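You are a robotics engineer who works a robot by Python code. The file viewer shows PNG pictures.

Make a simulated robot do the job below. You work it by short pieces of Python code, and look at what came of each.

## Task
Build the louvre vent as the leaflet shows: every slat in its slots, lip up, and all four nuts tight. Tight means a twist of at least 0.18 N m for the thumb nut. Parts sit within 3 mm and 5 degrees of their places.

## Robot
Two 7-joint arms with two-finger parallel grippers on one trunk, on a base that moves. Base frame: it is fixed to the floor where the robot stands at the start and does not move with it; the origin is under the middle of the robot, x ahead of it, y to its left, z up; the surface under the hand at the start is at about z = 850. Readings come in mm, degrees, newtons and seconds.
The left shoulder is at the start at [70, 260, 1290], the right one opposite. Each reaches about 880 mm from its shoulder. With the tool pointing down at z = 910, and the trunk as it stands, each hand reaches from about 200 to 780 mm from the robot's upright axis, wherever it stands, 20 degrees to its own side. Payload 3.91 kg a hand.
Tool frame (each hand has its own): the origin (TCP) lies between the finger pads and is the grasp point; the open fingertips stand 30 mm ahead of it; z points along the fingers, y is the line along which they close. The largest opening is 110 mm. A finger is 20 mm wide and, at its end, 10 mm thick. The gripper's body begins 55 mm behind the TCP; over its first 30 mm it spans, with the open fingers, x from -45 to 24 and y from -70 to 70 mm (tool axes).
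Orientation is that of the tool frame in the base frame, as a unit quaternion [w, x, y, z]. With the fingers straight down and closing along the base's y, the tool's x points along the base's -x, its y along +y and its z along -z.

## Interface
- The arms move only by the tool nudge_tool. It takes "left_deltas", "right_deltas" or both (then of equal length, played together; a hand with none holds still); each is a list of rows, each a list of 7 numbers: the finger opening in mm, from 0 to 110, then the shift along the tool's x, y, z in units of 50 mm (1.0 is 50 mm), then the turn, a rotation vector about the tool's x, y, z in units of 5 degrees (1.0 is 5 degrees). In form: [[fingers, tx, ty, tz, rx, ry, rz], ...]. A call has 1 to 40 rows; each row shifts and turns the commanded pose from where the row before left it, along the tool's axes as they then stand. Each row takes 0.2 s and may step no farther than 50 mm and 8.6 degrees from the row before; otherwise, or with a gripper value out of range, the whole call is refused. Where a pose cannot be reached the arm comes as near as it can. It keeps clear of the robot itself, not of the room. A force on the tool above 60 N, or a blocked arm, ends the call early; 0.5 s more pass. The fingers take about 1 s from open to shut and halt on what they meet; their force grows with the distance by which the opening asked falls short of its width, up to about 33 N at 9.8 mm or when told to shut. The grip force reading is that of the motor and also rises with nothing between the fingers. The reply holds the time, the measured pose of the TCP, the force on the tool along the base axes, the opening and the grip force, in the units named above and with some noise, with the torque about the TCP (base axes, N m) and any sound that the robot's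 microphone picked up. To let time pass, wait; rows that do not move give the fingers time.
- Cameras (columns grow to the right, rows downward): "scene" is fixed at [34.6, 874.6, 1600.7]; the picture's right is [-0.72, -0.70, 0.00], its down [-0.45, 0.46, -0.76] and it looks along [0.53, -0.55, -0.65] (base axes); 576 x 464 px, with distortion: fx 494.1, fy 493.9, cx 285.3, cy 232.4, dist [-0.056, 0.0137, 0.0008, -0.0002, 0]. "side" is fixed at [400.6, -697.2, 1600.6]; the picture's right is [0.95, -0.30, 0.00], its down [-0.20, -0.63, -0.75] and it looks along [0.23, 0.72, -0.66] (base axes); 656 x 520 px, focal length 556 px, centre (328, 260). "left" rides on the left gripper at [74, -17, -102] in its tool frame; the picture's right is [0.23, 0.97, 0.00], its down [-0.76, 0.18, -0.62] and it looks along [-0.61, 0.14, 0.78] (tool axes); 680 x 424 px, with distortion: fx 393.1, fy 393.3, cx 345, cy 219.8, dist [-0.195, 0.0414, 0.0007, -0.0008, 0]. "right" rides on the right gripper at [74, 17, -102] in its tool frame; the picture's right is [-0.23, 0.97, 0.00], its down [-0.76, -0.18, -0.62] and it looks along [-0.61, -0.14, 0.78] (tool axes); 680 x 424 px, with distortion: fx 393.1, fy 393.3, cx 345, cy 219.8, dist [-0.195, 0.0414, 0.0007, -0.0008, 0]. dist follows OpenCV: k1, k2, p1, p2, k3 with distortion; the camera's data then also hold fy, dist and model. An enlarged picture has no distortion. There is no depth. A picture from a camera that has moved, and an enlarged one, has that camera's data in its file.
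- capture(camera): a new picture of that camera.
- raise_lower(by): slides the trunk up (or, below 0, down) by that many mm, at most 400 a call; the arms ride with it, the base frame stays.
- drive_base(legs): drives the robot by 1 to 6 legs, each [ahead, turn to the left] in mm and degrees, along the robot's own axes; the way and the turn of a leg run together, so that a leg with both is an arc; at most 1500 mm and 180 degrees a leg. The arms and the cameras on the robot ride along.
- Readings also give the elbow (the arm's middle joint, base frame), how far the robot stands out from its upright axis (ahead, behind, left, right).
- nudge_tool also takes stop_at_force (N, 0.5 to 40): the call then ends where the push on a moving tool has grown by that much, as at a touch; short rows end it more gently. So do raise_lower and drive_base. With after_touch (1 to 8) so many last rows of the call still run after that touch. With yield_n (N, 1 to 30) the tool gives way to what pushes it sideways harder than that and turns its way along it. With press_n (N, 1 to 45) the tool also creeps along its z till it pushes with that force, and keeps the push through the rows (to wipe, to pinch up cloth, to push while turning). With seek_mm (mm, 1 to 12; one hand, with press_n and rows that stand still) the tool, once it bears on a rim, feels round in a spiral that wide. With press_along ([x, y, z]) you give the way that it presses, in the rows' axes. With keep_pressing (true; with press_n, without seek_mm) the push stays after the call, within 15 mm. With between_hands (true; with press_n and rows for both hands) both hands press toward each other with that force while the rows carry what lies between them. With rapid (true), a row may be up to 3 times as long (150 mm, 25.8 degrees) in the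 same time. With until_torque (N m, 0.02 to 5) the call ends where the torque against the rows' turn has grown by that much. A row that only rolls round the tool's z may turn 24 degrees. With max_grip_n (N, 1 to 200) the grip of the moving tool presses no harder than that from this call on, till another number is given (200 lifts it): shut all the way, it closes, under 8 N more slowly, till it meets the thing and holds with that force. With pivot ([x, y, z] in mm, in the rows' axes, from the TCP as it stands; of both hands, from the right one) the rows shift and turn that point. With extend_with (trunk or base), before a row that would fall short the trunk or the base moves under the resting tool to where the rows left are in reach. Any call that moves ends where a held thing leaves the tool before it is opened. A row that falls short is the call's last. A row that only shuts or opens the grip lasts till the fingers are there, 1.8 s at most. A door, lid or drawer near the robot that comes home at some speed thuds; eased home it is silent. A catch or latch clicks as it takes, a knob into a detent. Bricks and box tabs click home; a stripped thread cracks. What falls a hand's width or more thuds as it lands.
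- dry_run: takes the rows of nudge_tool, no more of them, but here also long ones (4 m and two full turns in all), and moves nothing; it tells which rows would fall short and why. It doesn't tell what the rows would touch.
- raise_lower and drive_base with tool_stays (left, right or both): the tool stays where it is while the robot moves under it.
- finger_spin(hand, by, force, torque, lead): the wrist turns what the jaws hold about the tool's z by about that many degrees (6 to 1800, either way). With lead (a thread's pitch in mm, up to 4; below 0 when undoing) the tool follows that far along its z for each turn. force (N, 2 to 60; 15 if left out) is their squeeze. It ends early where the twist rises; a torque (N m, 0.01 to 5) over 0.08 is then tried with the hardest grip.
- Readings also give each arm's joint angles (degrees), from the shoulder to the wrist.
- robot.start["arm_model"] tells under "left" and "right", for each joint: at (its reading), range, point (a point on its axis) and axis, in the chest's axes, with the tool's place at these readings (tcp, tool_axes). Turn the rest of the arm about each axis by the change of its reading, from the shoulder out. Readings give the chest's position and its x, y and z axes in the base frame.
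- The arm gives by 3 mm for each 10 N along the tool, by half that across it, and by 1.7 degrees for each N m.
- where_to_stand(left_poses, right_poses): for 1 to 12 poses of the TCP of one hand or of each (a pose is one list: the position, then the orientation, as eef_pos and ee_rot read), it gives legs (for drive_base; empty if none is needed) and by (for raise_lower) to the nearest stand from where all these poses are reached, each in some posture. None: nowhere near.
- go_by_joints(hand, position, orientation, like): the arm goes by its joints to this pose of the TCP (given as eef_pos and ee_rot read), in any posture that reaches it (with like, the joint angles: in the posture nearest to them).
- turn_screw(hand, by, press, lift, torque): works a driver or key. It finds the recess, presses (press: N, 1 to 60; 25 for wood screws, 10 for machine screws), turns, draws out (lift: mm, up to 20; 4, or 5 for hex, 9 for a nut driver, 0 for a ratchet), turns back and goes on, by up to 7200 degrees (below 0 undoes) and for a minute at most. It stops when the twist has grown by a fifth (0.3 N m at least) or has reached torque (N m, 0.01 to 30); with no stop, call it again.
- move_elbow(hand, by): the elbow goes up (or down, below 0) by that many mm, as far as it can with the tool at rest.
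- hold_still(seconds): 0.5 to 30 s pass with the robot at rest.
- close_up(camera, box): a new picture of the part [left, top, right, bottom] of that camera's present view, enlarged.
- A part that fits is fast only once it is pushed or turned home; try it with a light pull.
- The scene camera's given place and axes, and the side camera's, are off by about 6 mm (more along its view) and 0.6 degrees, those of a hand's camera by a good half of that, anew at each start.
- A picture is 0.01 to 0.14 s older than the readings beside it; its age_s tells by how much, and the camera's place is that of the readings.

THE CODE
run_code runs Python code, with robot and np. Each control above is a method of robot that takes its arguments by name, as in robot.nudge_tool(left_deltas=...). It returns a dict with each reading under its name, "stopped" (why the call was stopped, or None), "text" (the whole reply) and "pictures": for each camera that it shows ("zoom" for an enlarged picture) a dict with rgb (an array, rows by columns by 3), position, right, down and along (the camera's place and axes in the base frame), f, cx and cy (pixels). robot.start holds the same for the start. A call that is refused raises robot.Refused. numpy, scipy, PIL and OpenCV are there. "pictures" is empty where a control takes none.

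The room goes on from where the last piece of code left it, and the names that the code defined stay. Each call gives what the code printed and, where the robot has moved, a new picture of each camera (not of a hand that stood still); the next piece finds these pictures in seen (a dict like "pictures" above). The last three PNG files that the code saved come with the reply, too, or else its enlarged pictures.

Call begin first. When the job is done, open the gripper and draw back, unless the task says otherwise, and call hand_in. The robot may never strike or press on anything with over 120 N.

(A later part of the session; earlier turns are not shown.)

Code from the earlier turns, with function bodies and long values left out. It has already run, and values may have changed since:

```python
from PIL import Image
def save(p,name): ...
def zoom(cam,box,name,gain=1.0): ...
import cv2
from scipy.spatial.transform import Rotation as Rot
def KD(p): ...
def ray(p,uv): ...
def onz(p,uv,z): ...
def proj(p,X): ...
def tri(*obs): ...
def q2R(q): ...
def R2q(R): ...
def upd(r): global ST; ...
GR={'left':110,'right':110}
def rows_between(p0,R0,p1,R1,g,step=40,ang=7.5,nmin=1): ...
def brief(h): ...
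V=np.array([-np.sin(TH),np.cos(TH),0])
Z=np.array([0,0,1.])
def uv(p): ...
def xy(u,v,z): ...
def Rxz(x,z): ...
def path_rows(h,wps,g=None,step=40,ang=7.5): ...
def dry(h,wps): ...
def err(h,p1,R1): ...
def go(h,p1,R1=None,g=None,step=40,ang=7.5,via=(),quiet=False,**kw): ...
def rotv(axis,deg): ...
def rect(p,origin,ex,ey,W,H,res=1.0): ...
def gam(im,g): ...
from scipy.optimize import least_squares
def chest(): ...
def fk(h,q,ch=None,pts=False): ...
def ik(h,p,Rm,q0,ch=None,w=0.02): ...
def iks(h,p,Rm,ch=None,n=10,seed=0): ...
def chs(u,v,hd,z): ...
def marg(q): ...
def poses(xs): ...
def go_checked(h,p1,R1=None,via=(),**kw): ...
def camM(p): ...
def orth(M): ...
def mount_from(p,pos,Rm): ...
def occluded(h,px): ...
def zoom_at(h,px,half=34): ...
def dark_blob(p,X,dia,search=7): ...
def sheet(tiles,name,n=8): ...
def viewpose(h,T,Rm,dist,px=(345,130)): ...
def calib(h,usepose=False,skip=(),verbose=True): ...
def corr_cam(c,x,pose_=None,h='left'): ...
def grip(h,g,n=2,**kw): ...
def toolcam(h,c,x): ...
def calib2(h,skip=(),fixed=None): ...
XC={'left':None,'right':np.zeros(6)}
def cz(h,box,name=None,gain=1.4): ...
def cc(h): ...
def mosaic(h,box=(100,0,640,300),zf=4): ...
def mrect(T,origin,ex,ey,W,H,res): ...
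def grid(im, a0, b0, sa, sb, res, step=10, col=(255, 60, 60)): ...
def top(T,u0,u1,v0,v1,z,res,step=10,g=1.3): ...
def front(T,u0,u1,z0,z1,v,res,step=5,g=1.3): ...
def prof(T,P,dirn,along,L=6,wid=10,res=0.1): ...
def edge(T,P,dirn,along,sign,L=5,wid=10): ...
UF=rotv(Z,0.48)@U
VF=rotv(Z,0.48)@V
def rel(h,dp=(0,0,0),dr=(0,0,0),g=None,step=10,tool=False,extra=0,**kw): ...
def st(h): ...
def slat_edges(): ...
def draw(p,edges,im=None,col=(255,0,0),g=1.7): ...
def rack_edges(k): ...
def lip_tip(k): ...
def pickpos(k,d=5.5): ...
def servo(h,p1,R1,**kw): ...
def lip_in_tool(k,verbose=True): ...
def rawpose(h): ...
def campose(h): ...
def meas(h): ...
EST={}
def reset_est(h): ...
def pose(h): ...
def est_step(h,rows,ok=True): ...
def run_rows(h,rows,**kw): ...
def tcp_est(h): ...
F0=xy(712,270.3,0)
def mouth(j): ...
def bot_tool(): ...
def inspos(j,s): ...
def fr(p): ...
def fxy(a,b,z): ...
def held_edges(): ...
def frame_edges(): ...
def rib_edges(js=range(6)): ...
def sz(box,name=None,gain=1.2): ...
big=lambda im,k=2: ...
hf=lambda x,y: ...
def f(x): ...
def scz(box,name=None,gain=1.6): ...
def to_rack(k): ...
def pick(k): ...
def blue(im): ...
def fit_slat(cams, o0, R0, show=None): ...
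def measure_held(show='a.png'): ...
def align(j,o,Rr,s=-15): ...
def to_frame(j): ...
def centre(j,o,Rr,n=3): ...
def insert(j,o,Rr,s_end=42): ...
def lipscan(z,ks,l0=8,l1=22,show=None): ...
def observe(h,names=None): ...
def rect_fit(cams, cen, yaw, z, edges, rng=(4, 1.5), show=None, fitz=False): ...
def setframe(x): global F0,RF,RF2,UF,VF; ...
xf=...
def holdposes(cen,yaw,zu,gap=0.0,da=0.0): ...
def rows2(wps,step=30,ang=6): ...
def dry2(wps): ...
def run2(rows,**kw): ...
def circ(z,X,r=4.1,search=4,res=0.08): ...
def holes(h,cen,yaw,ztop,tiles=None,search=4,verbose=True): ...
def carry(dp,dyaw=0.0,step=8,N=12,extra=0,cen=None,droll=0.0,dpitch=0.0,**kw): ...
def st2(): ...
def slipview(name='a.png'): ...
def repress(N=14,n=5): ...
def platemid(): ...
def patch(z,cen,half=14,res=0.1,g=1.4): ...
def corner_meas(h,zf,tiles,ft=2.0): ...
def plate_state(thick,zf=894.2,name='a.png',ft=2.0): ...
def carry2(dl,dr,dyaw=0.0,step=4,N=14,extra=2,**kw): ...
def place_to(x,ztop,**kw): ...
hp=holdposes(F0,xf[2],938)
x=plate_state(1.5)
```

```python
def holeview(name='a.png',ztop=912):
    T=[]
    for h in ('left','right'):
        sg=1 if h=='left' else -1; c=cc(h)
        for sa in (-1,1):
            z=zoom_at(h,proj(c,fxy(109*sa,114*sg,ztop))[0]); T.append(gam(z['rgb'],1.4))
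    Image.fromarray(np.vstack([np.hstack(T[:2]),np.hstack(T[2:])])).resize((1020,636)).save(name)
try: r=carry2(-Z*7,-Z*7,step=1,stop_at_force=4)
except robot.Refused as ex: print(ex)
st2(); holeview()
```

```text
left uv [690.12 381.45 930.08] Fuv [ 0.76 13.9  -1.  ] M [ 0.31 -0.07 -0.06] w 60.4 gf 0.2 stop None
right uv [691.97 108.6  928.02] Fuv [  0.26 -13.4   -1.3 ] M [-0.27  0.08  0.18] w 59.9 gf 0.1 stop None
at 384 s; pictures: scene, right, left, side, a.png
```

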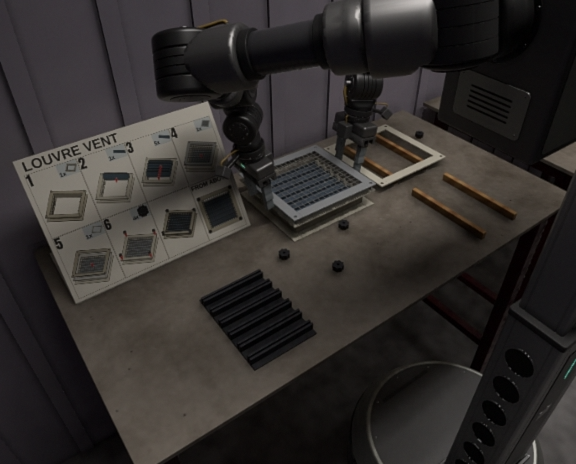

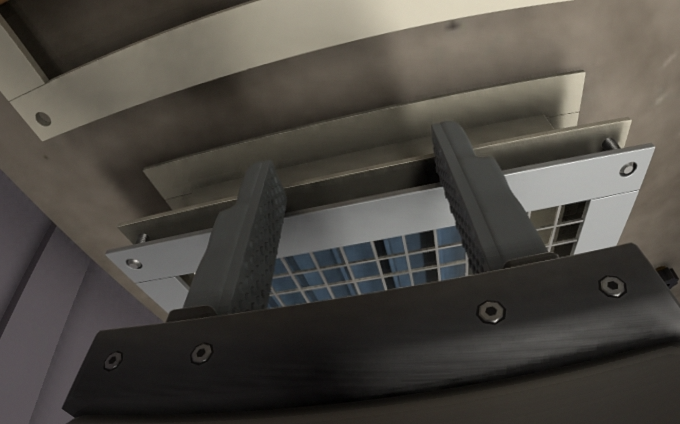

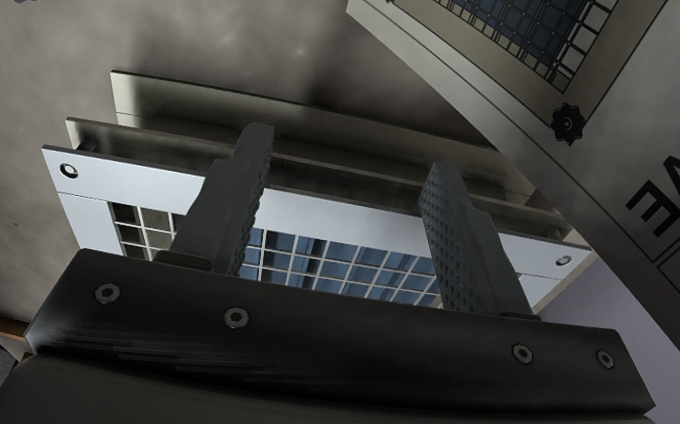

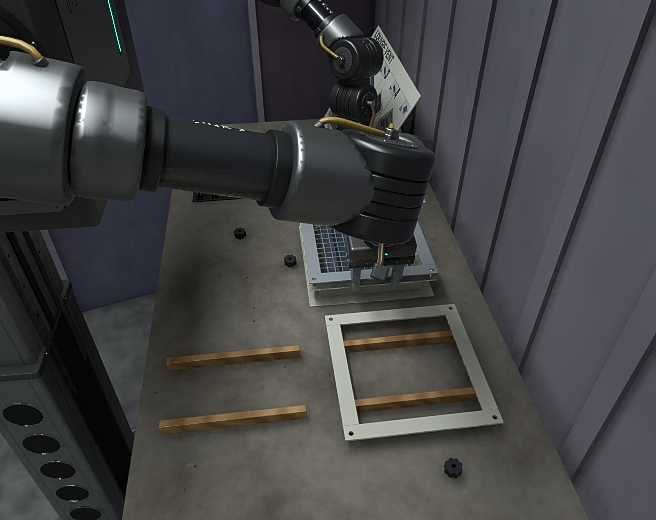

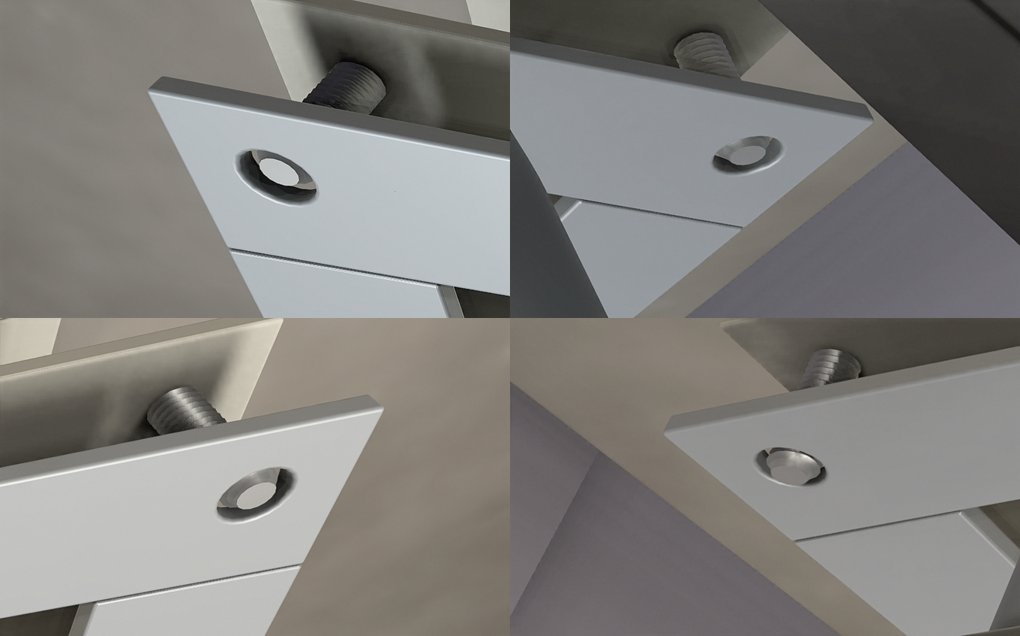

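```python
r=carry2(-Z*6,-Z*5,step=1,stop_at_force=4); st2()
def spread(d,step=1.0,dz=0):
    cur={h:pose(h) for h in ('left','right')}
    w={h:(cur[h][0]+VF*sg*d+Z*dz,cur[h][1]) for h,sg in (('left',1),('right',-1))}
    return run2(rows2([w],step=step))
r=spread(9,0.7); st2(); print([l for l in r['text'].split('\n') if 'sound' in l.lower() or 'heard' in l.lower()])
for h in EST: reset_est(h)
r=spread(0,10,dz=45); st2(); holeview(ztop=897)
```

```text
left uv [689.8  383.14 924.11] Fuv [-0.2  14.12 -0.6 ] M [ 0.3  -0.13 -0.01] w 60.4 gf 0.1 stop None
right uv [691.54 108.84 923.65] Fuv [ -0.84 -14.02  -1.  ] M [-0.28  0.12  0.19] w 59.9 gf 0.0 stop None
filter reset [-0.61 -5.94  1.2 ] [-1.07  0.28 -0.35]
filter reset [-0.02  5.53  2.08] [ 0.84 -0.52 -0.59]
left uv [690.2  386.19 925.31] Fuv [-0.05  0.8   0.4 ] M [ 0.02 -0.03  0.01] w 60.3 gf 0.0 stop None
right uv [690.61 105.26 925.73] Fuv [-0.53  0.1   0.  ] M [-0.02 -0.02 -0.02] w 59.9 gf 0.0 stop None
[]
left uv [689.74 386.44 970.03] Fuv [0.71 0.04 0.4 ] M [0.01 0.03 0.02] w 60.3 gf 0.1 stop None
right uv [690.3  105.24 970.68] Fuv [0.22 0.45 1.  ] M [-0.01 -0.   -0.02] w 59.9 gf 0.1 stop None
at 390 s; pictures: scene, right, left, side, a.png
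```

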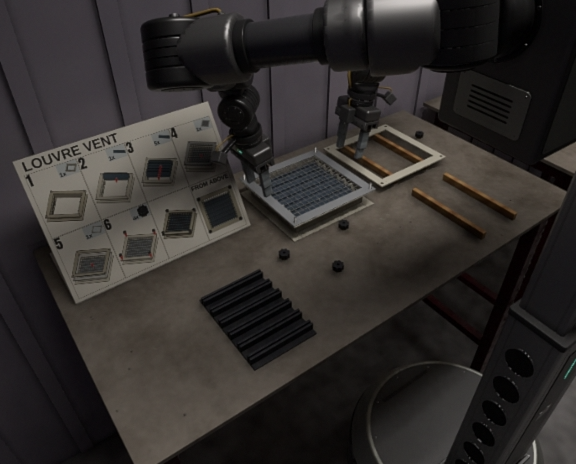

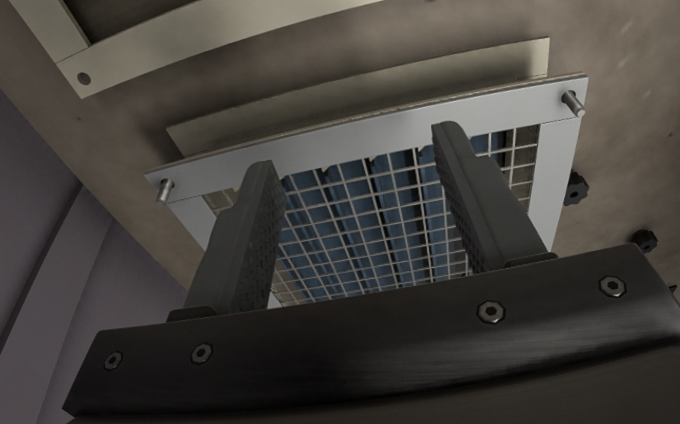

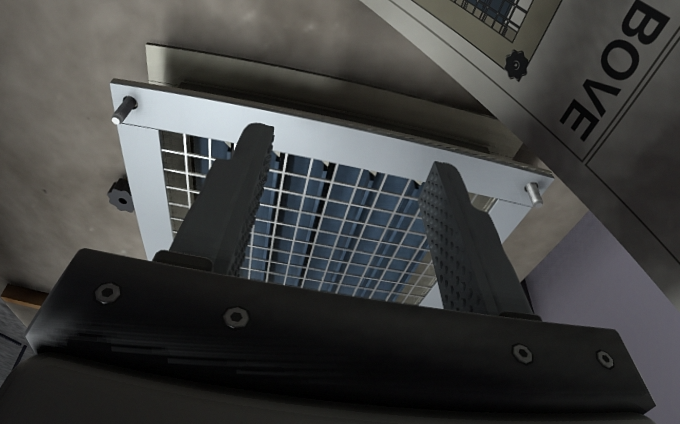

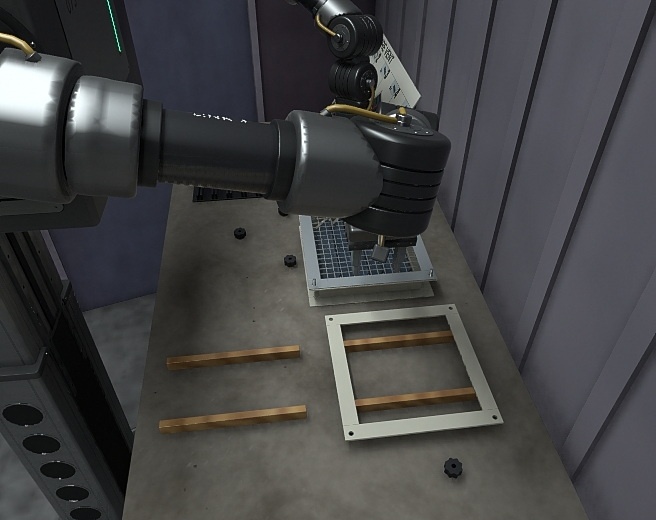

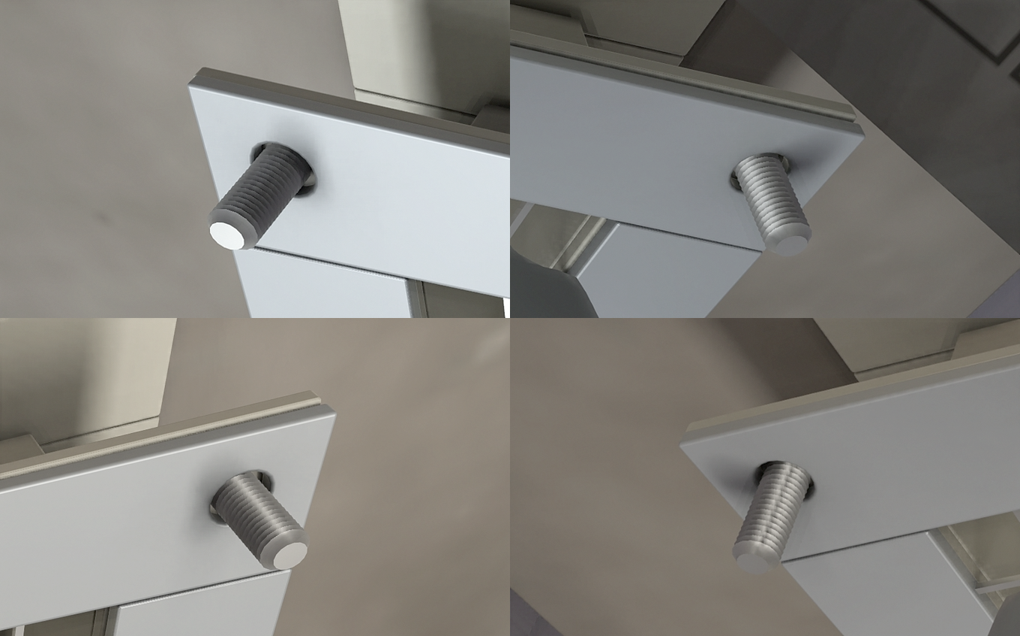

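```python
CC=xy(716.9,-48.6,0); CY=-10.15
wp=[holdposes(CC,CY,950,6),holdposes(CC,CY,895,5)]
assert dry2(wp+[holdposes(CC,CY,870.8,5),holdposes(CC,CY,945,0),holdposes(F0,xf[2],940,0)])
run2(rows2(wp,step=25)); run2(rows2([holdposes(CC,CY,871.3,5)],step=4),stop_at_force=4)
upd(robot.hold_still(seconds=0.5)); TL=[]
for h in ('left','right'): st(h); holes(h,CC,CY,872.3,TL)
sheet(TL,'a.png',4)
```

```text
DRY 19 every row is in reach
left uv [714.65  94.19 890.71] Fuv [-0.53  0.61 -0.3 ] M [ 0.02  0.01 -0.03] w 60.3 gf 0.1 stop None
left holes [-110.54  112.82  872.3 ] [108.76 114.32 872.3 ] z by scale 872.93
right uv [ 719.31 -190.64  890.07] Fuv [-0.86 -0.27  0.4 ] M [ 0.01  0.01 -0.04] w 59.9 gf 0.2 stop None
right holes [-109.38 -112.31  872.3 ] [ 109.35 -112.16  872.3 ] z by scale 872.65
at 396 s; pictures: scene, right, left, side, a.png
```

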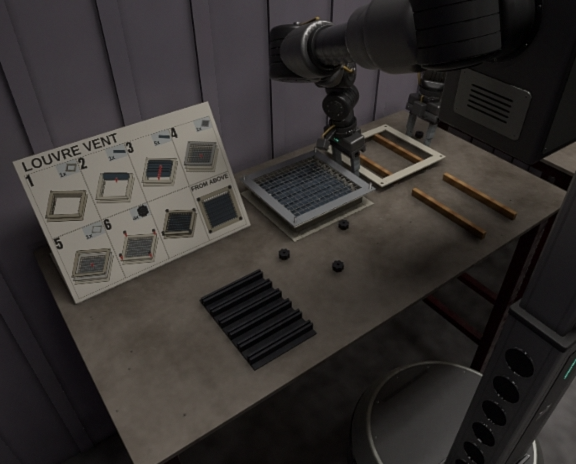

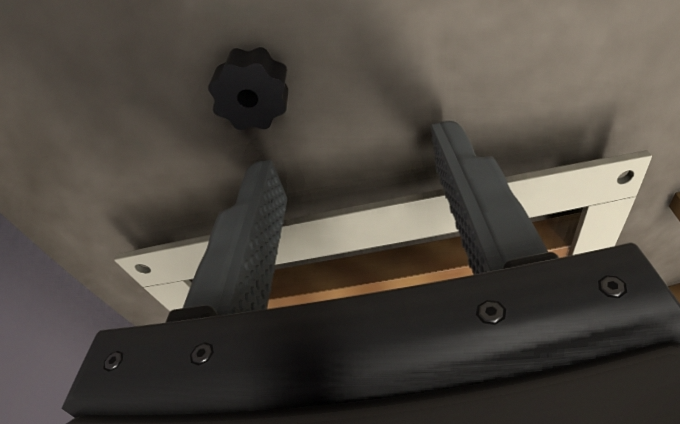

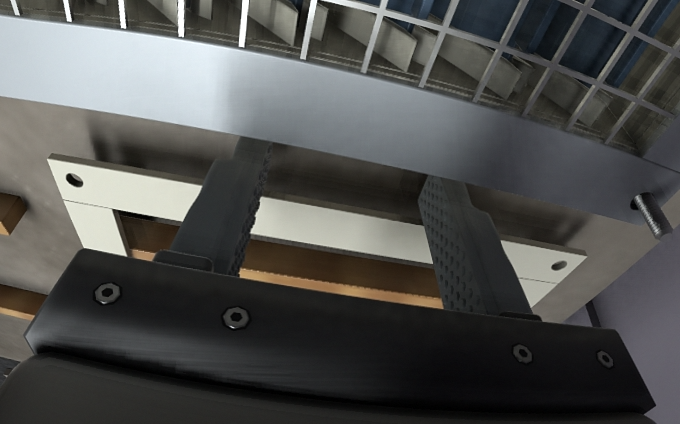

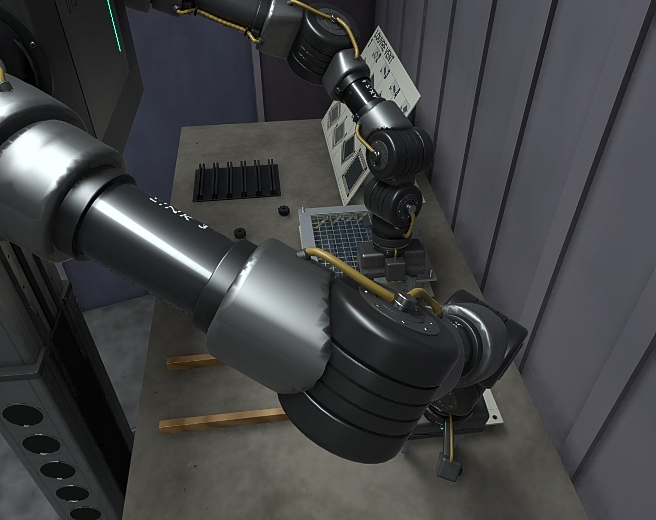

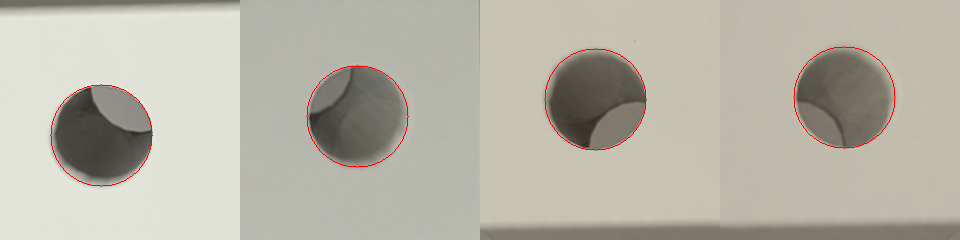

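```python
r=run2(rows2([holdposes(CC+V*0.6,CY,871.3,-0.3)],step=2),stop_at_force=5); st2()
repress(14,8); st2()
ref={h:robot.capture(camera=h)['pictures'][h]['rgb'] for h in ('left','right')}
carry(Z*8,step=2,extra=2,N=14); upd(robot.hold_still(seconds=1.0)); st2(); slipview()
```

```text
left uv [715.01  89.18 890.42] Fuv [-0.7  2.  -1.4] M [0.07 0.07 0.05] w 60.1 gf 0.0 stop None
right uv [ 718.94 -185.23  890.22] Fuv [-1.05 -1.43 -1.9 ] M [-0.06  0.04 -0.04] w 59.9 gf 0.0 stop None
left uv [715.72  89.43 890.86] Fuv [-0.89 13.99  3.7 ] M [ 0.29 -0.03 -0.02] w 60.1 gf 0.0 stop None
right uv [ 719.06 -185.64  891.24] Fuv [  1.77 -13.82   0.8 ] M [-0.26  0.05 -0.02] w 60.2 gf 0.0 stop None
left uv [716.48  89.41 896.72] Fuv [-0.54 12.73 -2.6 ] M [ 0.3   0.01 -0.05] w 60.1 gf 0.0 stop None
right uv [ 719.35 -185.32  896.83] Fuv [ -0.57 -13.86  -4.3 ] M [-0.29 -0.01  0.06] w 60.2 gf 0.4 stop None
at 401 s; pictures: scene, right, left, side, a.png
```

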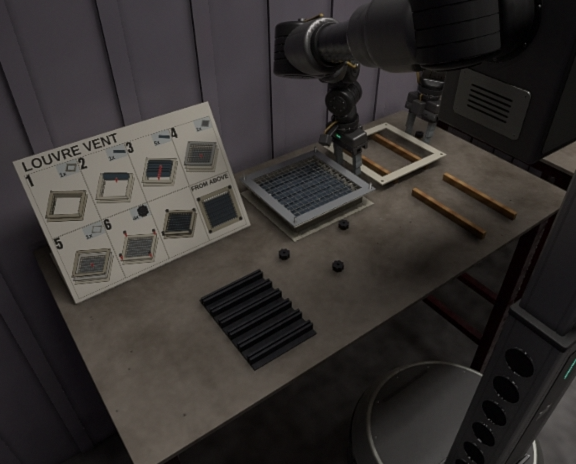

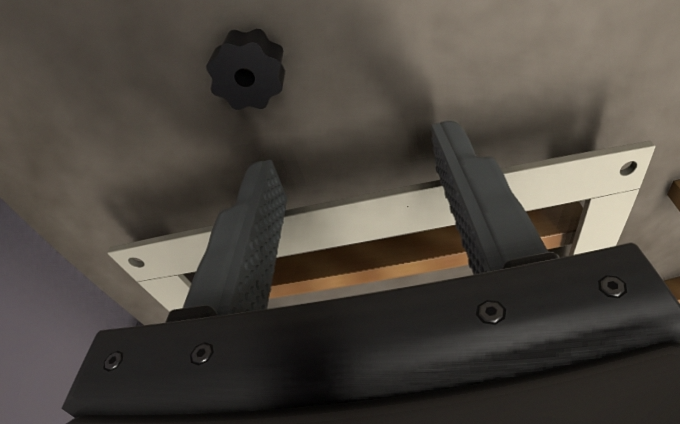

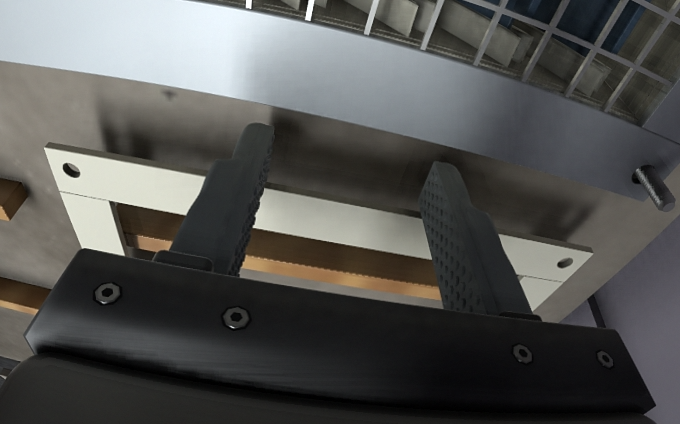

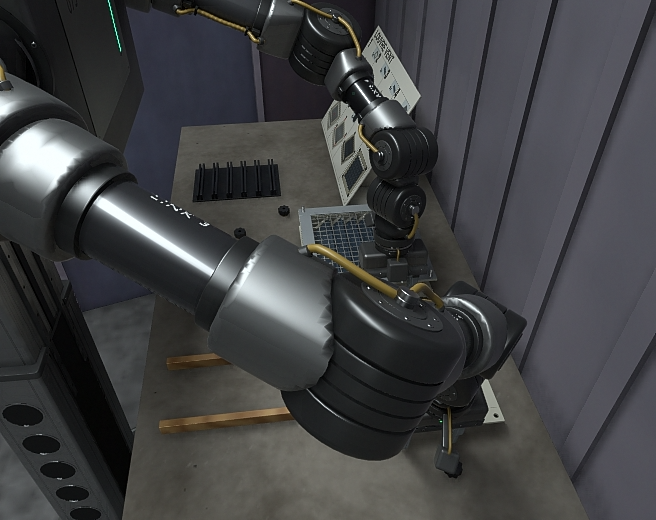

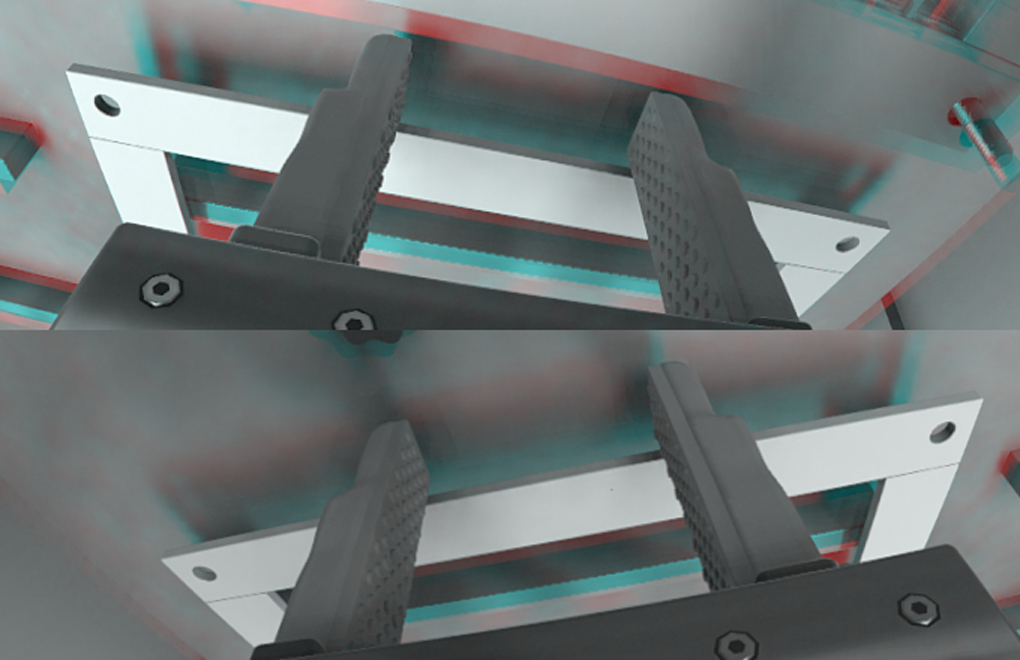

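```python
RCMD={h:holdposes(CC,CY,870)[h][1] for h in ('left','right')}
NSQ=20
def carry2(dl,dr,dyaw=0.0,step=4,extra=2,**kw):
    cur={h:(pose(h)[0],RCMD[h]) for h in ('left','right')}; mid=(cur['left'][0]+cur['right'][0])/2; dR=rotv(Z,dyaw)
    w={h:(mid+dR@(cur[h][0]-mid)+d,dR@cur[h][1]) for h,d in (('left',dl),('right',dr))}
    n=max(len(rows_between(*cur[h],*w[h],GR[h],step,2)) for h in cur)
    rows={h:rows_between(*cur[h],*w[h],GR[h],1e9,1e9,nmin=n)+[[GR[h],0,0,0,0,0,0]]*extra for h in cur}
    assert len(rows['left'])<=40
    for h in cur: RCMD[h]=w[h][1]
    return run2(rows,press_n=NSQ,between_hands=True,**kw)
repress(NSQ,6); st2()
carry2(Z*66,Z*66,step=6,extra=4); st2()
m,C_=platemid(); d=(F0-m)*0.5; d[2]=0
carry2(d,d,step=7,extra=4); st2(); slipview()
```

```text
left uv [716.66  88.58 896.23] Fuv [-1.28 20.23 -3.2 ] M [ 0.44  0.03 -0.11] w 60.1 gf 0.1 stop None
right uv [ 719.23 -184.98  896.98] Fuv [ -0.36 -19.63  -3.1 ] M [-0.43 -0.02  0.04] w 60.2 gf 0.2 stop None
left uv [716.03  89.48 962.04] Fuv [ 0.21 19.9  -3.4 ] M [ 0.46  0.08 -0.09] w 60.1 gf 0.0 stop None
right uv [ 719.52 -184.49  961.79] Fuv [ -0.24 -19.2   -4.3 ] M [-0.44 -0.06  0.04] w 60.2 gf 0.3 stop None
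left uv [703.25 236.74 962.31] Fuv [-0.05 19.14 -2.6 ] M [ 0.47  0.04 -0.03] w 60.1 gf 0.0 stop None
right uv [707.69 -38.39 962.25] Fuv [  0.11 -19.95  -3.3 ] M [-0.44 -0.05  0.15] w 60.2 gf 0.1 stop None
at 411 s; pictures: scene, right, left, side, a.png
```

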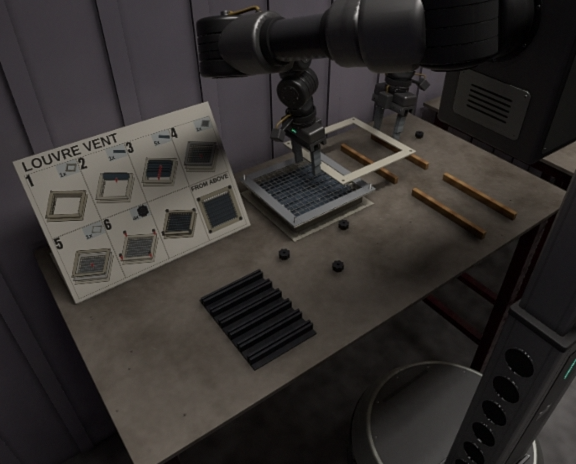

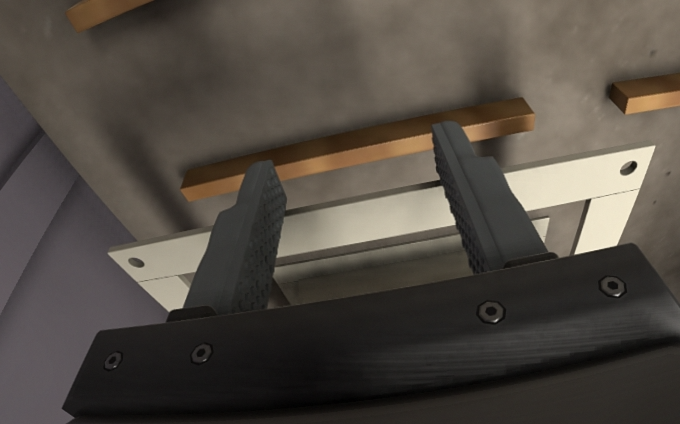

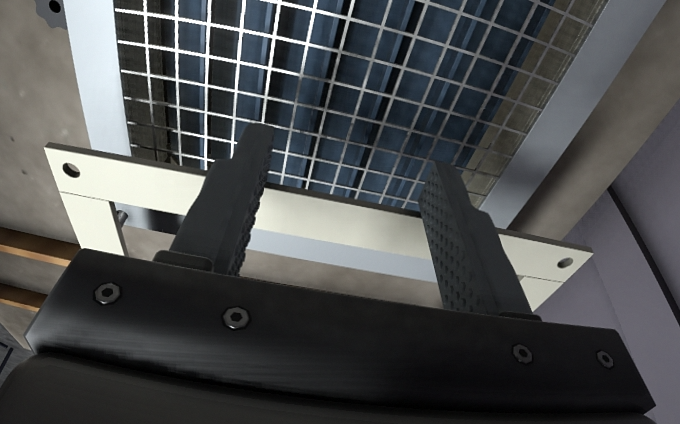

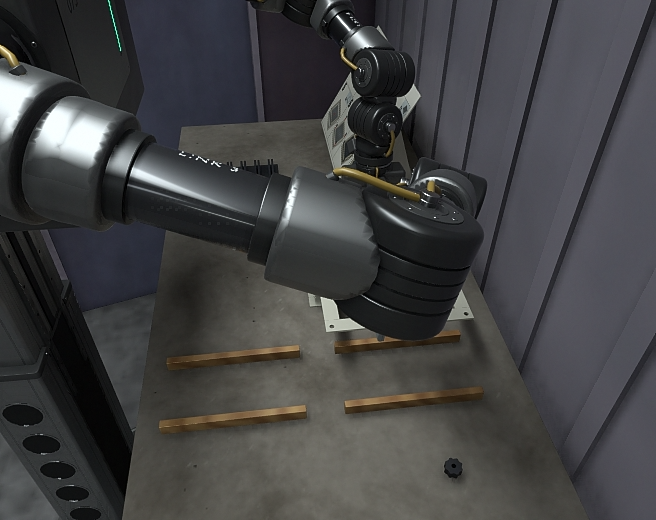

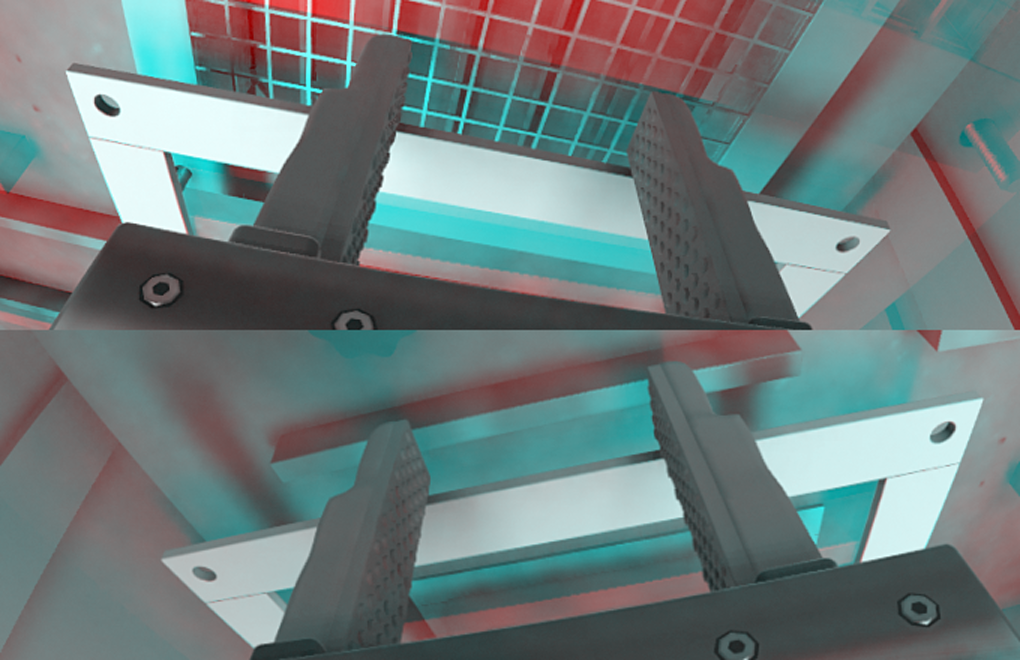

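```python
m,C_=platemid(); d=F0-m; d[2]=0
carry2(d,d,step=7,extra=3)
m,C_=platemid(); d=F0+Z*927-m
carry2(d,d,step=4,extra=3); st2()
x=plate_state(1.0,zf=896.2)
```

```text
left uv [688.39 381.52 947.47] Fuv [ 0.16 19.59 -3.5 ] M [ 0.47 -0.02  0.  ] w 60.1 gf 0.1 stop None
right uv [693.29 108.06 946.86] Fuv [ -0.7  -20.51  -4.1 ] M [-0.5   0.    0.23] w 60.2 gf 0.1 stop None
plate a,b,ztop,roll,pitch,yaw [  0.03  -0.64 929.3    0.26   0.13   0.75] chi 2.37 cam [-0.24 -0.65 -0.2  -0.08  0.26  0.2 ] [ 0.51 -0.87 -0.52 -0.06 -0.16  0.21]
 hole errs [[-1.45, -2.08, 930.07], [-1.47, 0.78, 929.57], [1.54, -2.06, 929.02], [1.52, 0.8, 928.53]]
at 418 s; pictures: scene, right, left, side, a.png
```

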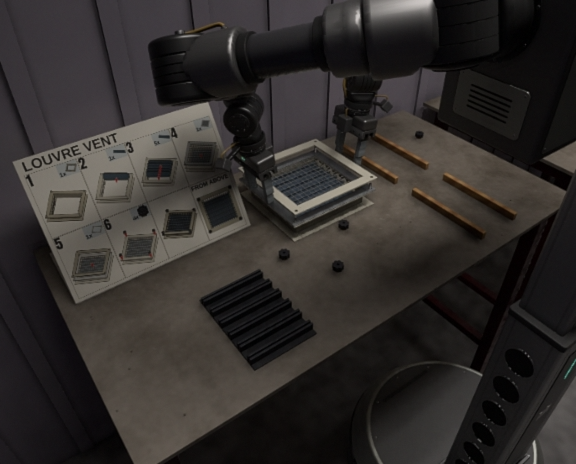

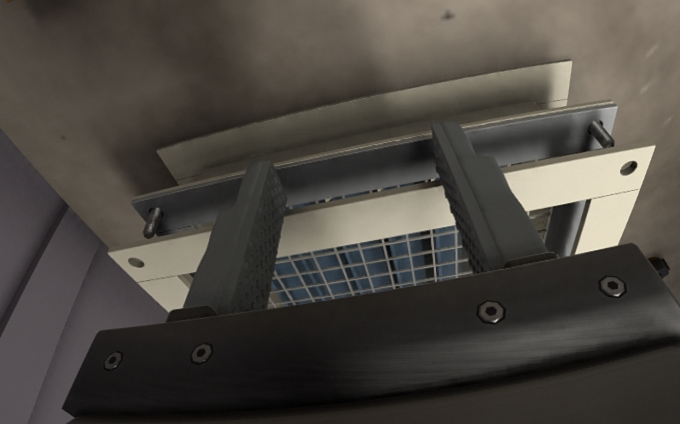

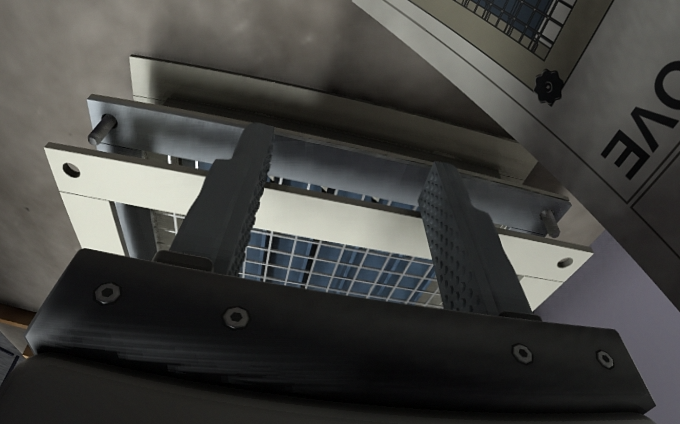

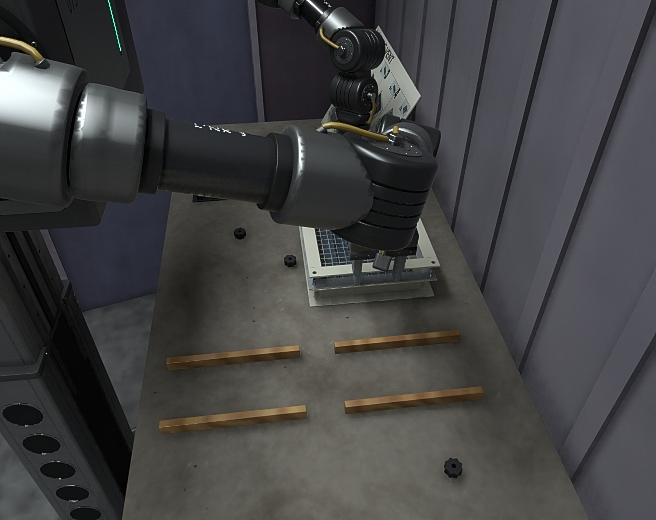

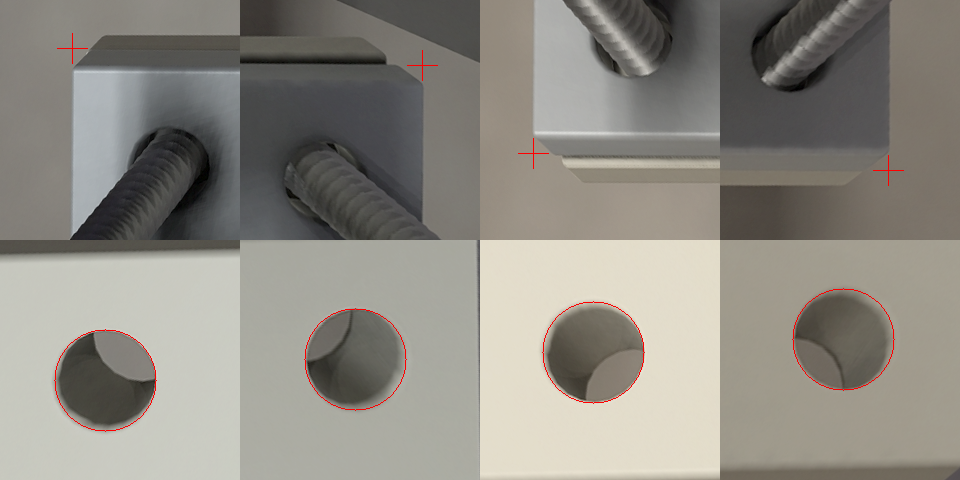

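```python
ZS=912.6
def corner_meas_stud(h,tiles):
    sg=1 if h=='left' else -1; c=cc(h); out=[]
    for sa in (-1,1):
        X=fxy(109*sa,114*sg,ZS); z=corr_cam(zoom_at(h,proj(c,X)[0]),XC[h],pose(h),h)
        p,t=circ(z,X,r=2.0,search=3,res=0.05); tiles.append(t); out.append(p)
    return c['position'],out
def plate_state2(thick,name='a.png'):
    upd(robot.hold_still(seconds=0.5)); m,C_=platemid(); T1=[];T2=[]; D={}
    for h in ('left','right'):
        sg=1 if h=='left' else -1
        o,K=corner_meas_stud(h,T1); print(h,'studs',fr(K[0]),fr(K[1]))
        zt=C_[h][2]+thick; P=holes(h,C_[h]-VF*sg*124,xf[2],zt,T2,verbose=False); D[h]=(o,K,P,zt)
    def model(x,sa,sg):
        Rr=rotv(Z,x[5])@rotv(UF,x[3])@rotv(VF,x[4]); return fxy(x[0],x[1],x[2])+Rr@(UF*109*sa+VF*114*sg)
    def f(x):
        r=[]
        for i,h in enumerate(('left','right')):
            sg=1 if h=='left' else -1; o,K,P,zt=D[h]; dx=x[6+6*i:12+6*i]; Rc=Rot.from_rotvec(np.radians(dx[3:])).as_matrix()
            for j,sa in enumerate((-1,1)):
                for obs,X in ((K[j],fxy(109*sa,114*sg,ZS)),(P[j],model(x,sa,sg))):
                    d=Rc@(obs-o); oo=o+dx[:3]; q=oo+d*(X[2]-oo[2])/d[2]; r+=list((q-X)[:2]/0.2)
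            r+=list(dx[:3]/1.0)+list(dx[3:]/0.2)
            r.append(((model(x,-1,sg)+model(x,1,sg))[2]/2-zt-dx[2])/0.6)
        return np.r_[r,x[4]/0.4]
    s=least_squares(f,np.r_[0,0,m[2]+thick,np.zeros(15)]); x=s.x
    print('plate a,b,ztop,roll,pitch,yaw',x[:6],'chi',round(float(np.sqrt((s.fun**2).sum()/(len(s.fun)-18))),2),'cam',x[6:12],x[12:])
    print(' hole errs',[np.round(fr(model(x,sa,sg))-[109*sa,114*sg,0],2).tolist() for sg in (1,-1) for sa in (-1,1)])
    sheet(T1+T2,name,4)
    return x[:6]
x=plate_state2(1.0)
```

```text
left studs [-108.98  115.    912.6 ] [108.36 114.51 912.6 ]
right studs [-107.19 -113.53  912.6 ] [ 108.12 -112.59  912.6 ]
plate a,b,ztop,roll,pitch,yaw [ -0.04  -1.01 930.11  -0.08   0.23   0.2 ] chi 1.04 cam [-0.02 -0.56  0.4   0.03  0.    0.06] [-0.52 -1.87  1.64 -0.06  0.17 -0.13]
 hole errs [[-0.44, -1.4, 930.4], [-0.44, -0.62, 929.51], [0.37, -1.39, 930.72], [0.37, -0.62, 929.83]]
at 419 s; pictures: scene, side, a.png
```

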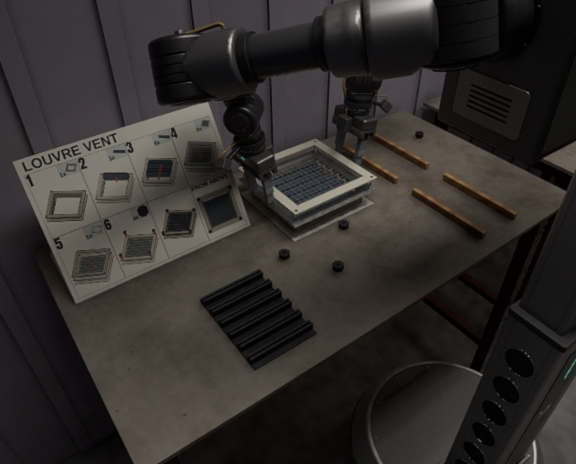

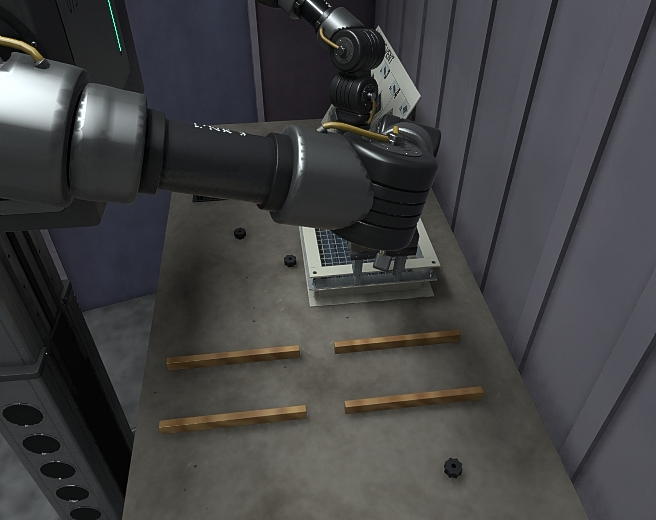

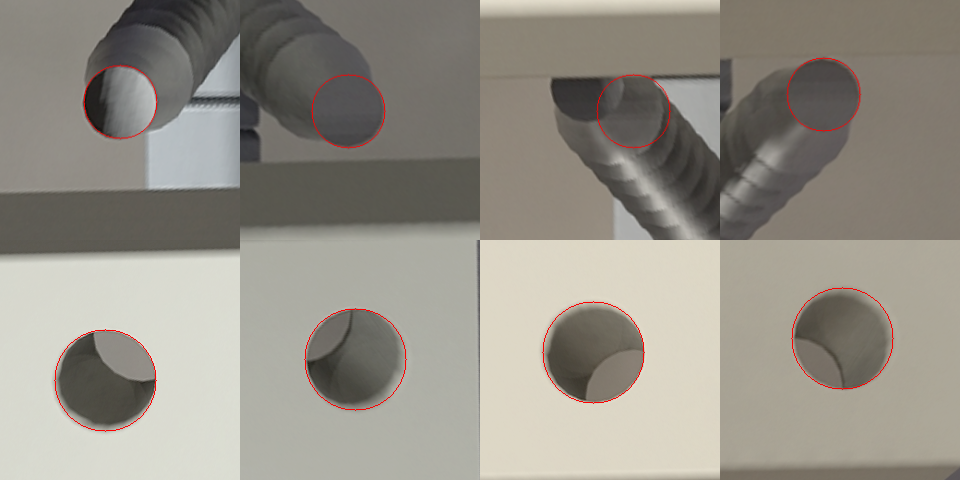

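```python
_cms=corner_meas_stud
def corner_meas_stud(h,tiles):
    o,K=_cms(h,tiles)
    if h=='right': K[0]=fxy(-109.7,-112.2,ZS)
    return o,K
x=plate_state2(1.0); corner_meas_stud=_cms
place_to(x,919,step=2); st2()
# flange underside corners as a second check
T=[]
for h in ('left','right'):
    sg=1 if h=='left' else -1; c=cc(h)
    for sa in (-1,1):
        z=corr_cam(zoom_at(h,proj(c,fxy(116*sa,121*sg,892.2))[0]),XC[h],pose(h),h)
        t=patch(z,fxy(114*sa,119*sg,892.2),12,0.1); cv2.drawMarker(t,(120+50*sa,120-50*sg),(255,0,0),cv2.MARKER_CROSS,30,1); T.append(t)
m,C_=platemid()
for h in ('left','right'): holes(h,F0,xf[2],C_[h][2]+1.0,T)
sheet(T,'a.png',4)
```

```text
left studs [-109.03  115.    912.6 ] [108.36 114.46 912.6 ]
right studs [-109.7 -112.2  912.6] [ 108.02 -112.63  912.6 ]
plate a,b,ztop,roll,pitch,yaw [  0.38  -0.76 929.56   0.23   0.08   0.48] chi 0.61 cam [ 0.18 -0.4   0.43  0.01  0.04  0.09] [ 0.15 -1.5   0.36 -0.14 -0.09  0.  ]
 hole errs [[-0.58, -1.68, 930.16], [-0.58, 0.15, 929.87], [1.34, -1.67, 929.25], [1.33, 0.16, 928.95]]
left uv [688.79 382.08 936.03] Fuv [ 0.4  19.94 -3.5 ] M [ 0.47  0.08 -0.04] w 60.1 gf 0.1 stop None
right uv [692.05 108.27 934.52] Fuv [  0.16 -20.75  -3.3 ] M [-0.45 -0.11  0.3 ] w 60.2 gf 0.5 stop None
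left holes [-110.37  113.06  917.67] [108.44 114.17 917.67] z by scale 918.08
right holes [-110.25 -111.9   916.22] [ 108.46 -112.79  916.22] z by scale 916.56
at 421 s; pictures: scene, right, left, side, a.png
```

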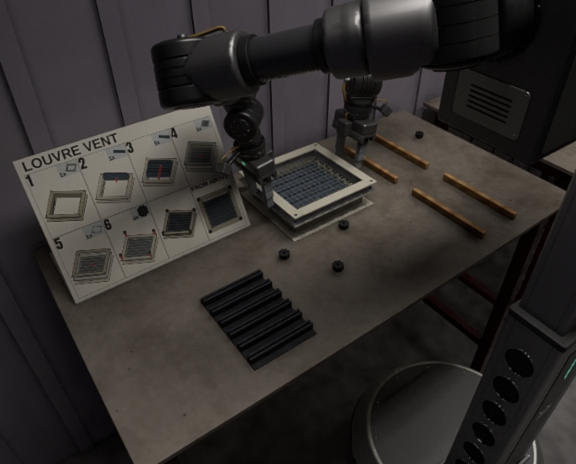

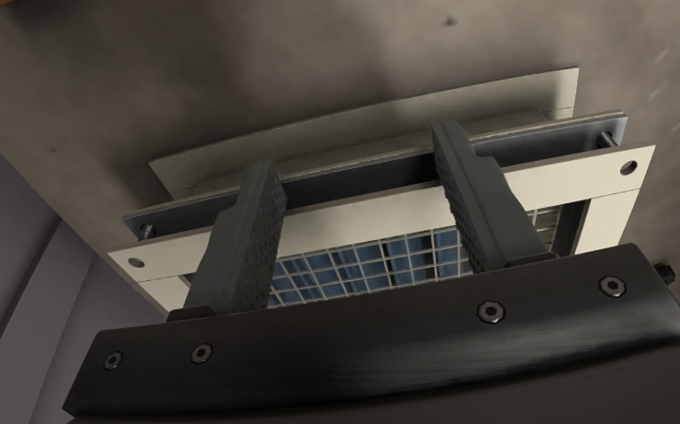

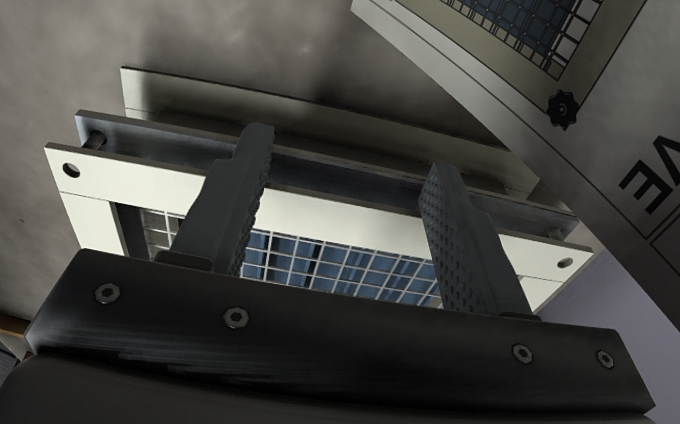

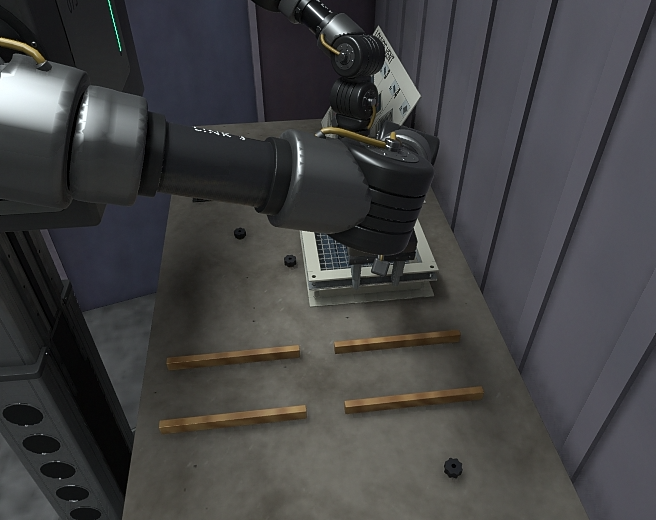

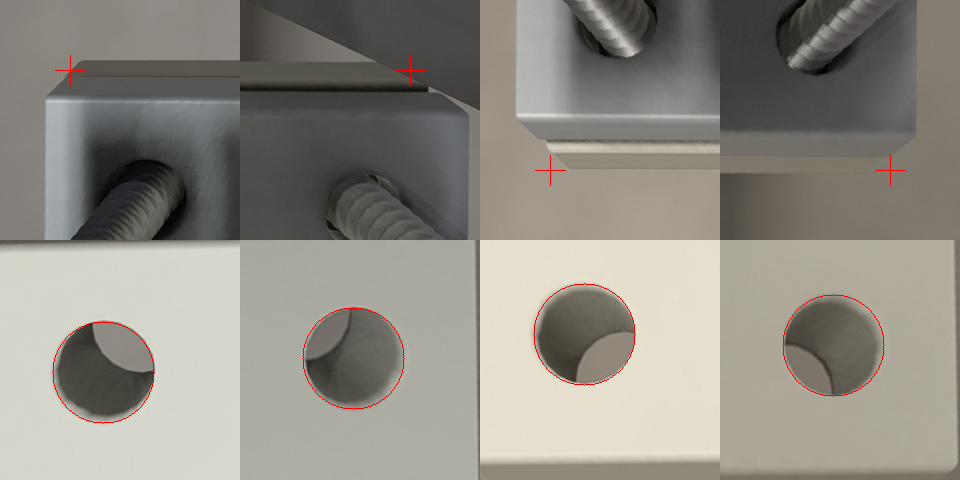

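```python
carry2(UF*0.5-Z*0.8,UF*0.6,step=1)
r=carry2(-Z*7,-Z*7,step=1,stop_at_force=4); st2(); holeview()
```

```text
left uv [688.72 381.33 929.16] Fuv [ 0.37 20.65 -3.3 ] M [ 0.47  0.13 -0.11] w 60.1 gf 0.1 stop None
right uv [691.76 107.62 928.83] Fuv [ -1.31 -21.04  -2.3 ] M [-0.46 -0.08  0.29] w 60.2 gf 0.2 stop None
at 424 s; pictures: scene, right, left, side, a.png
```

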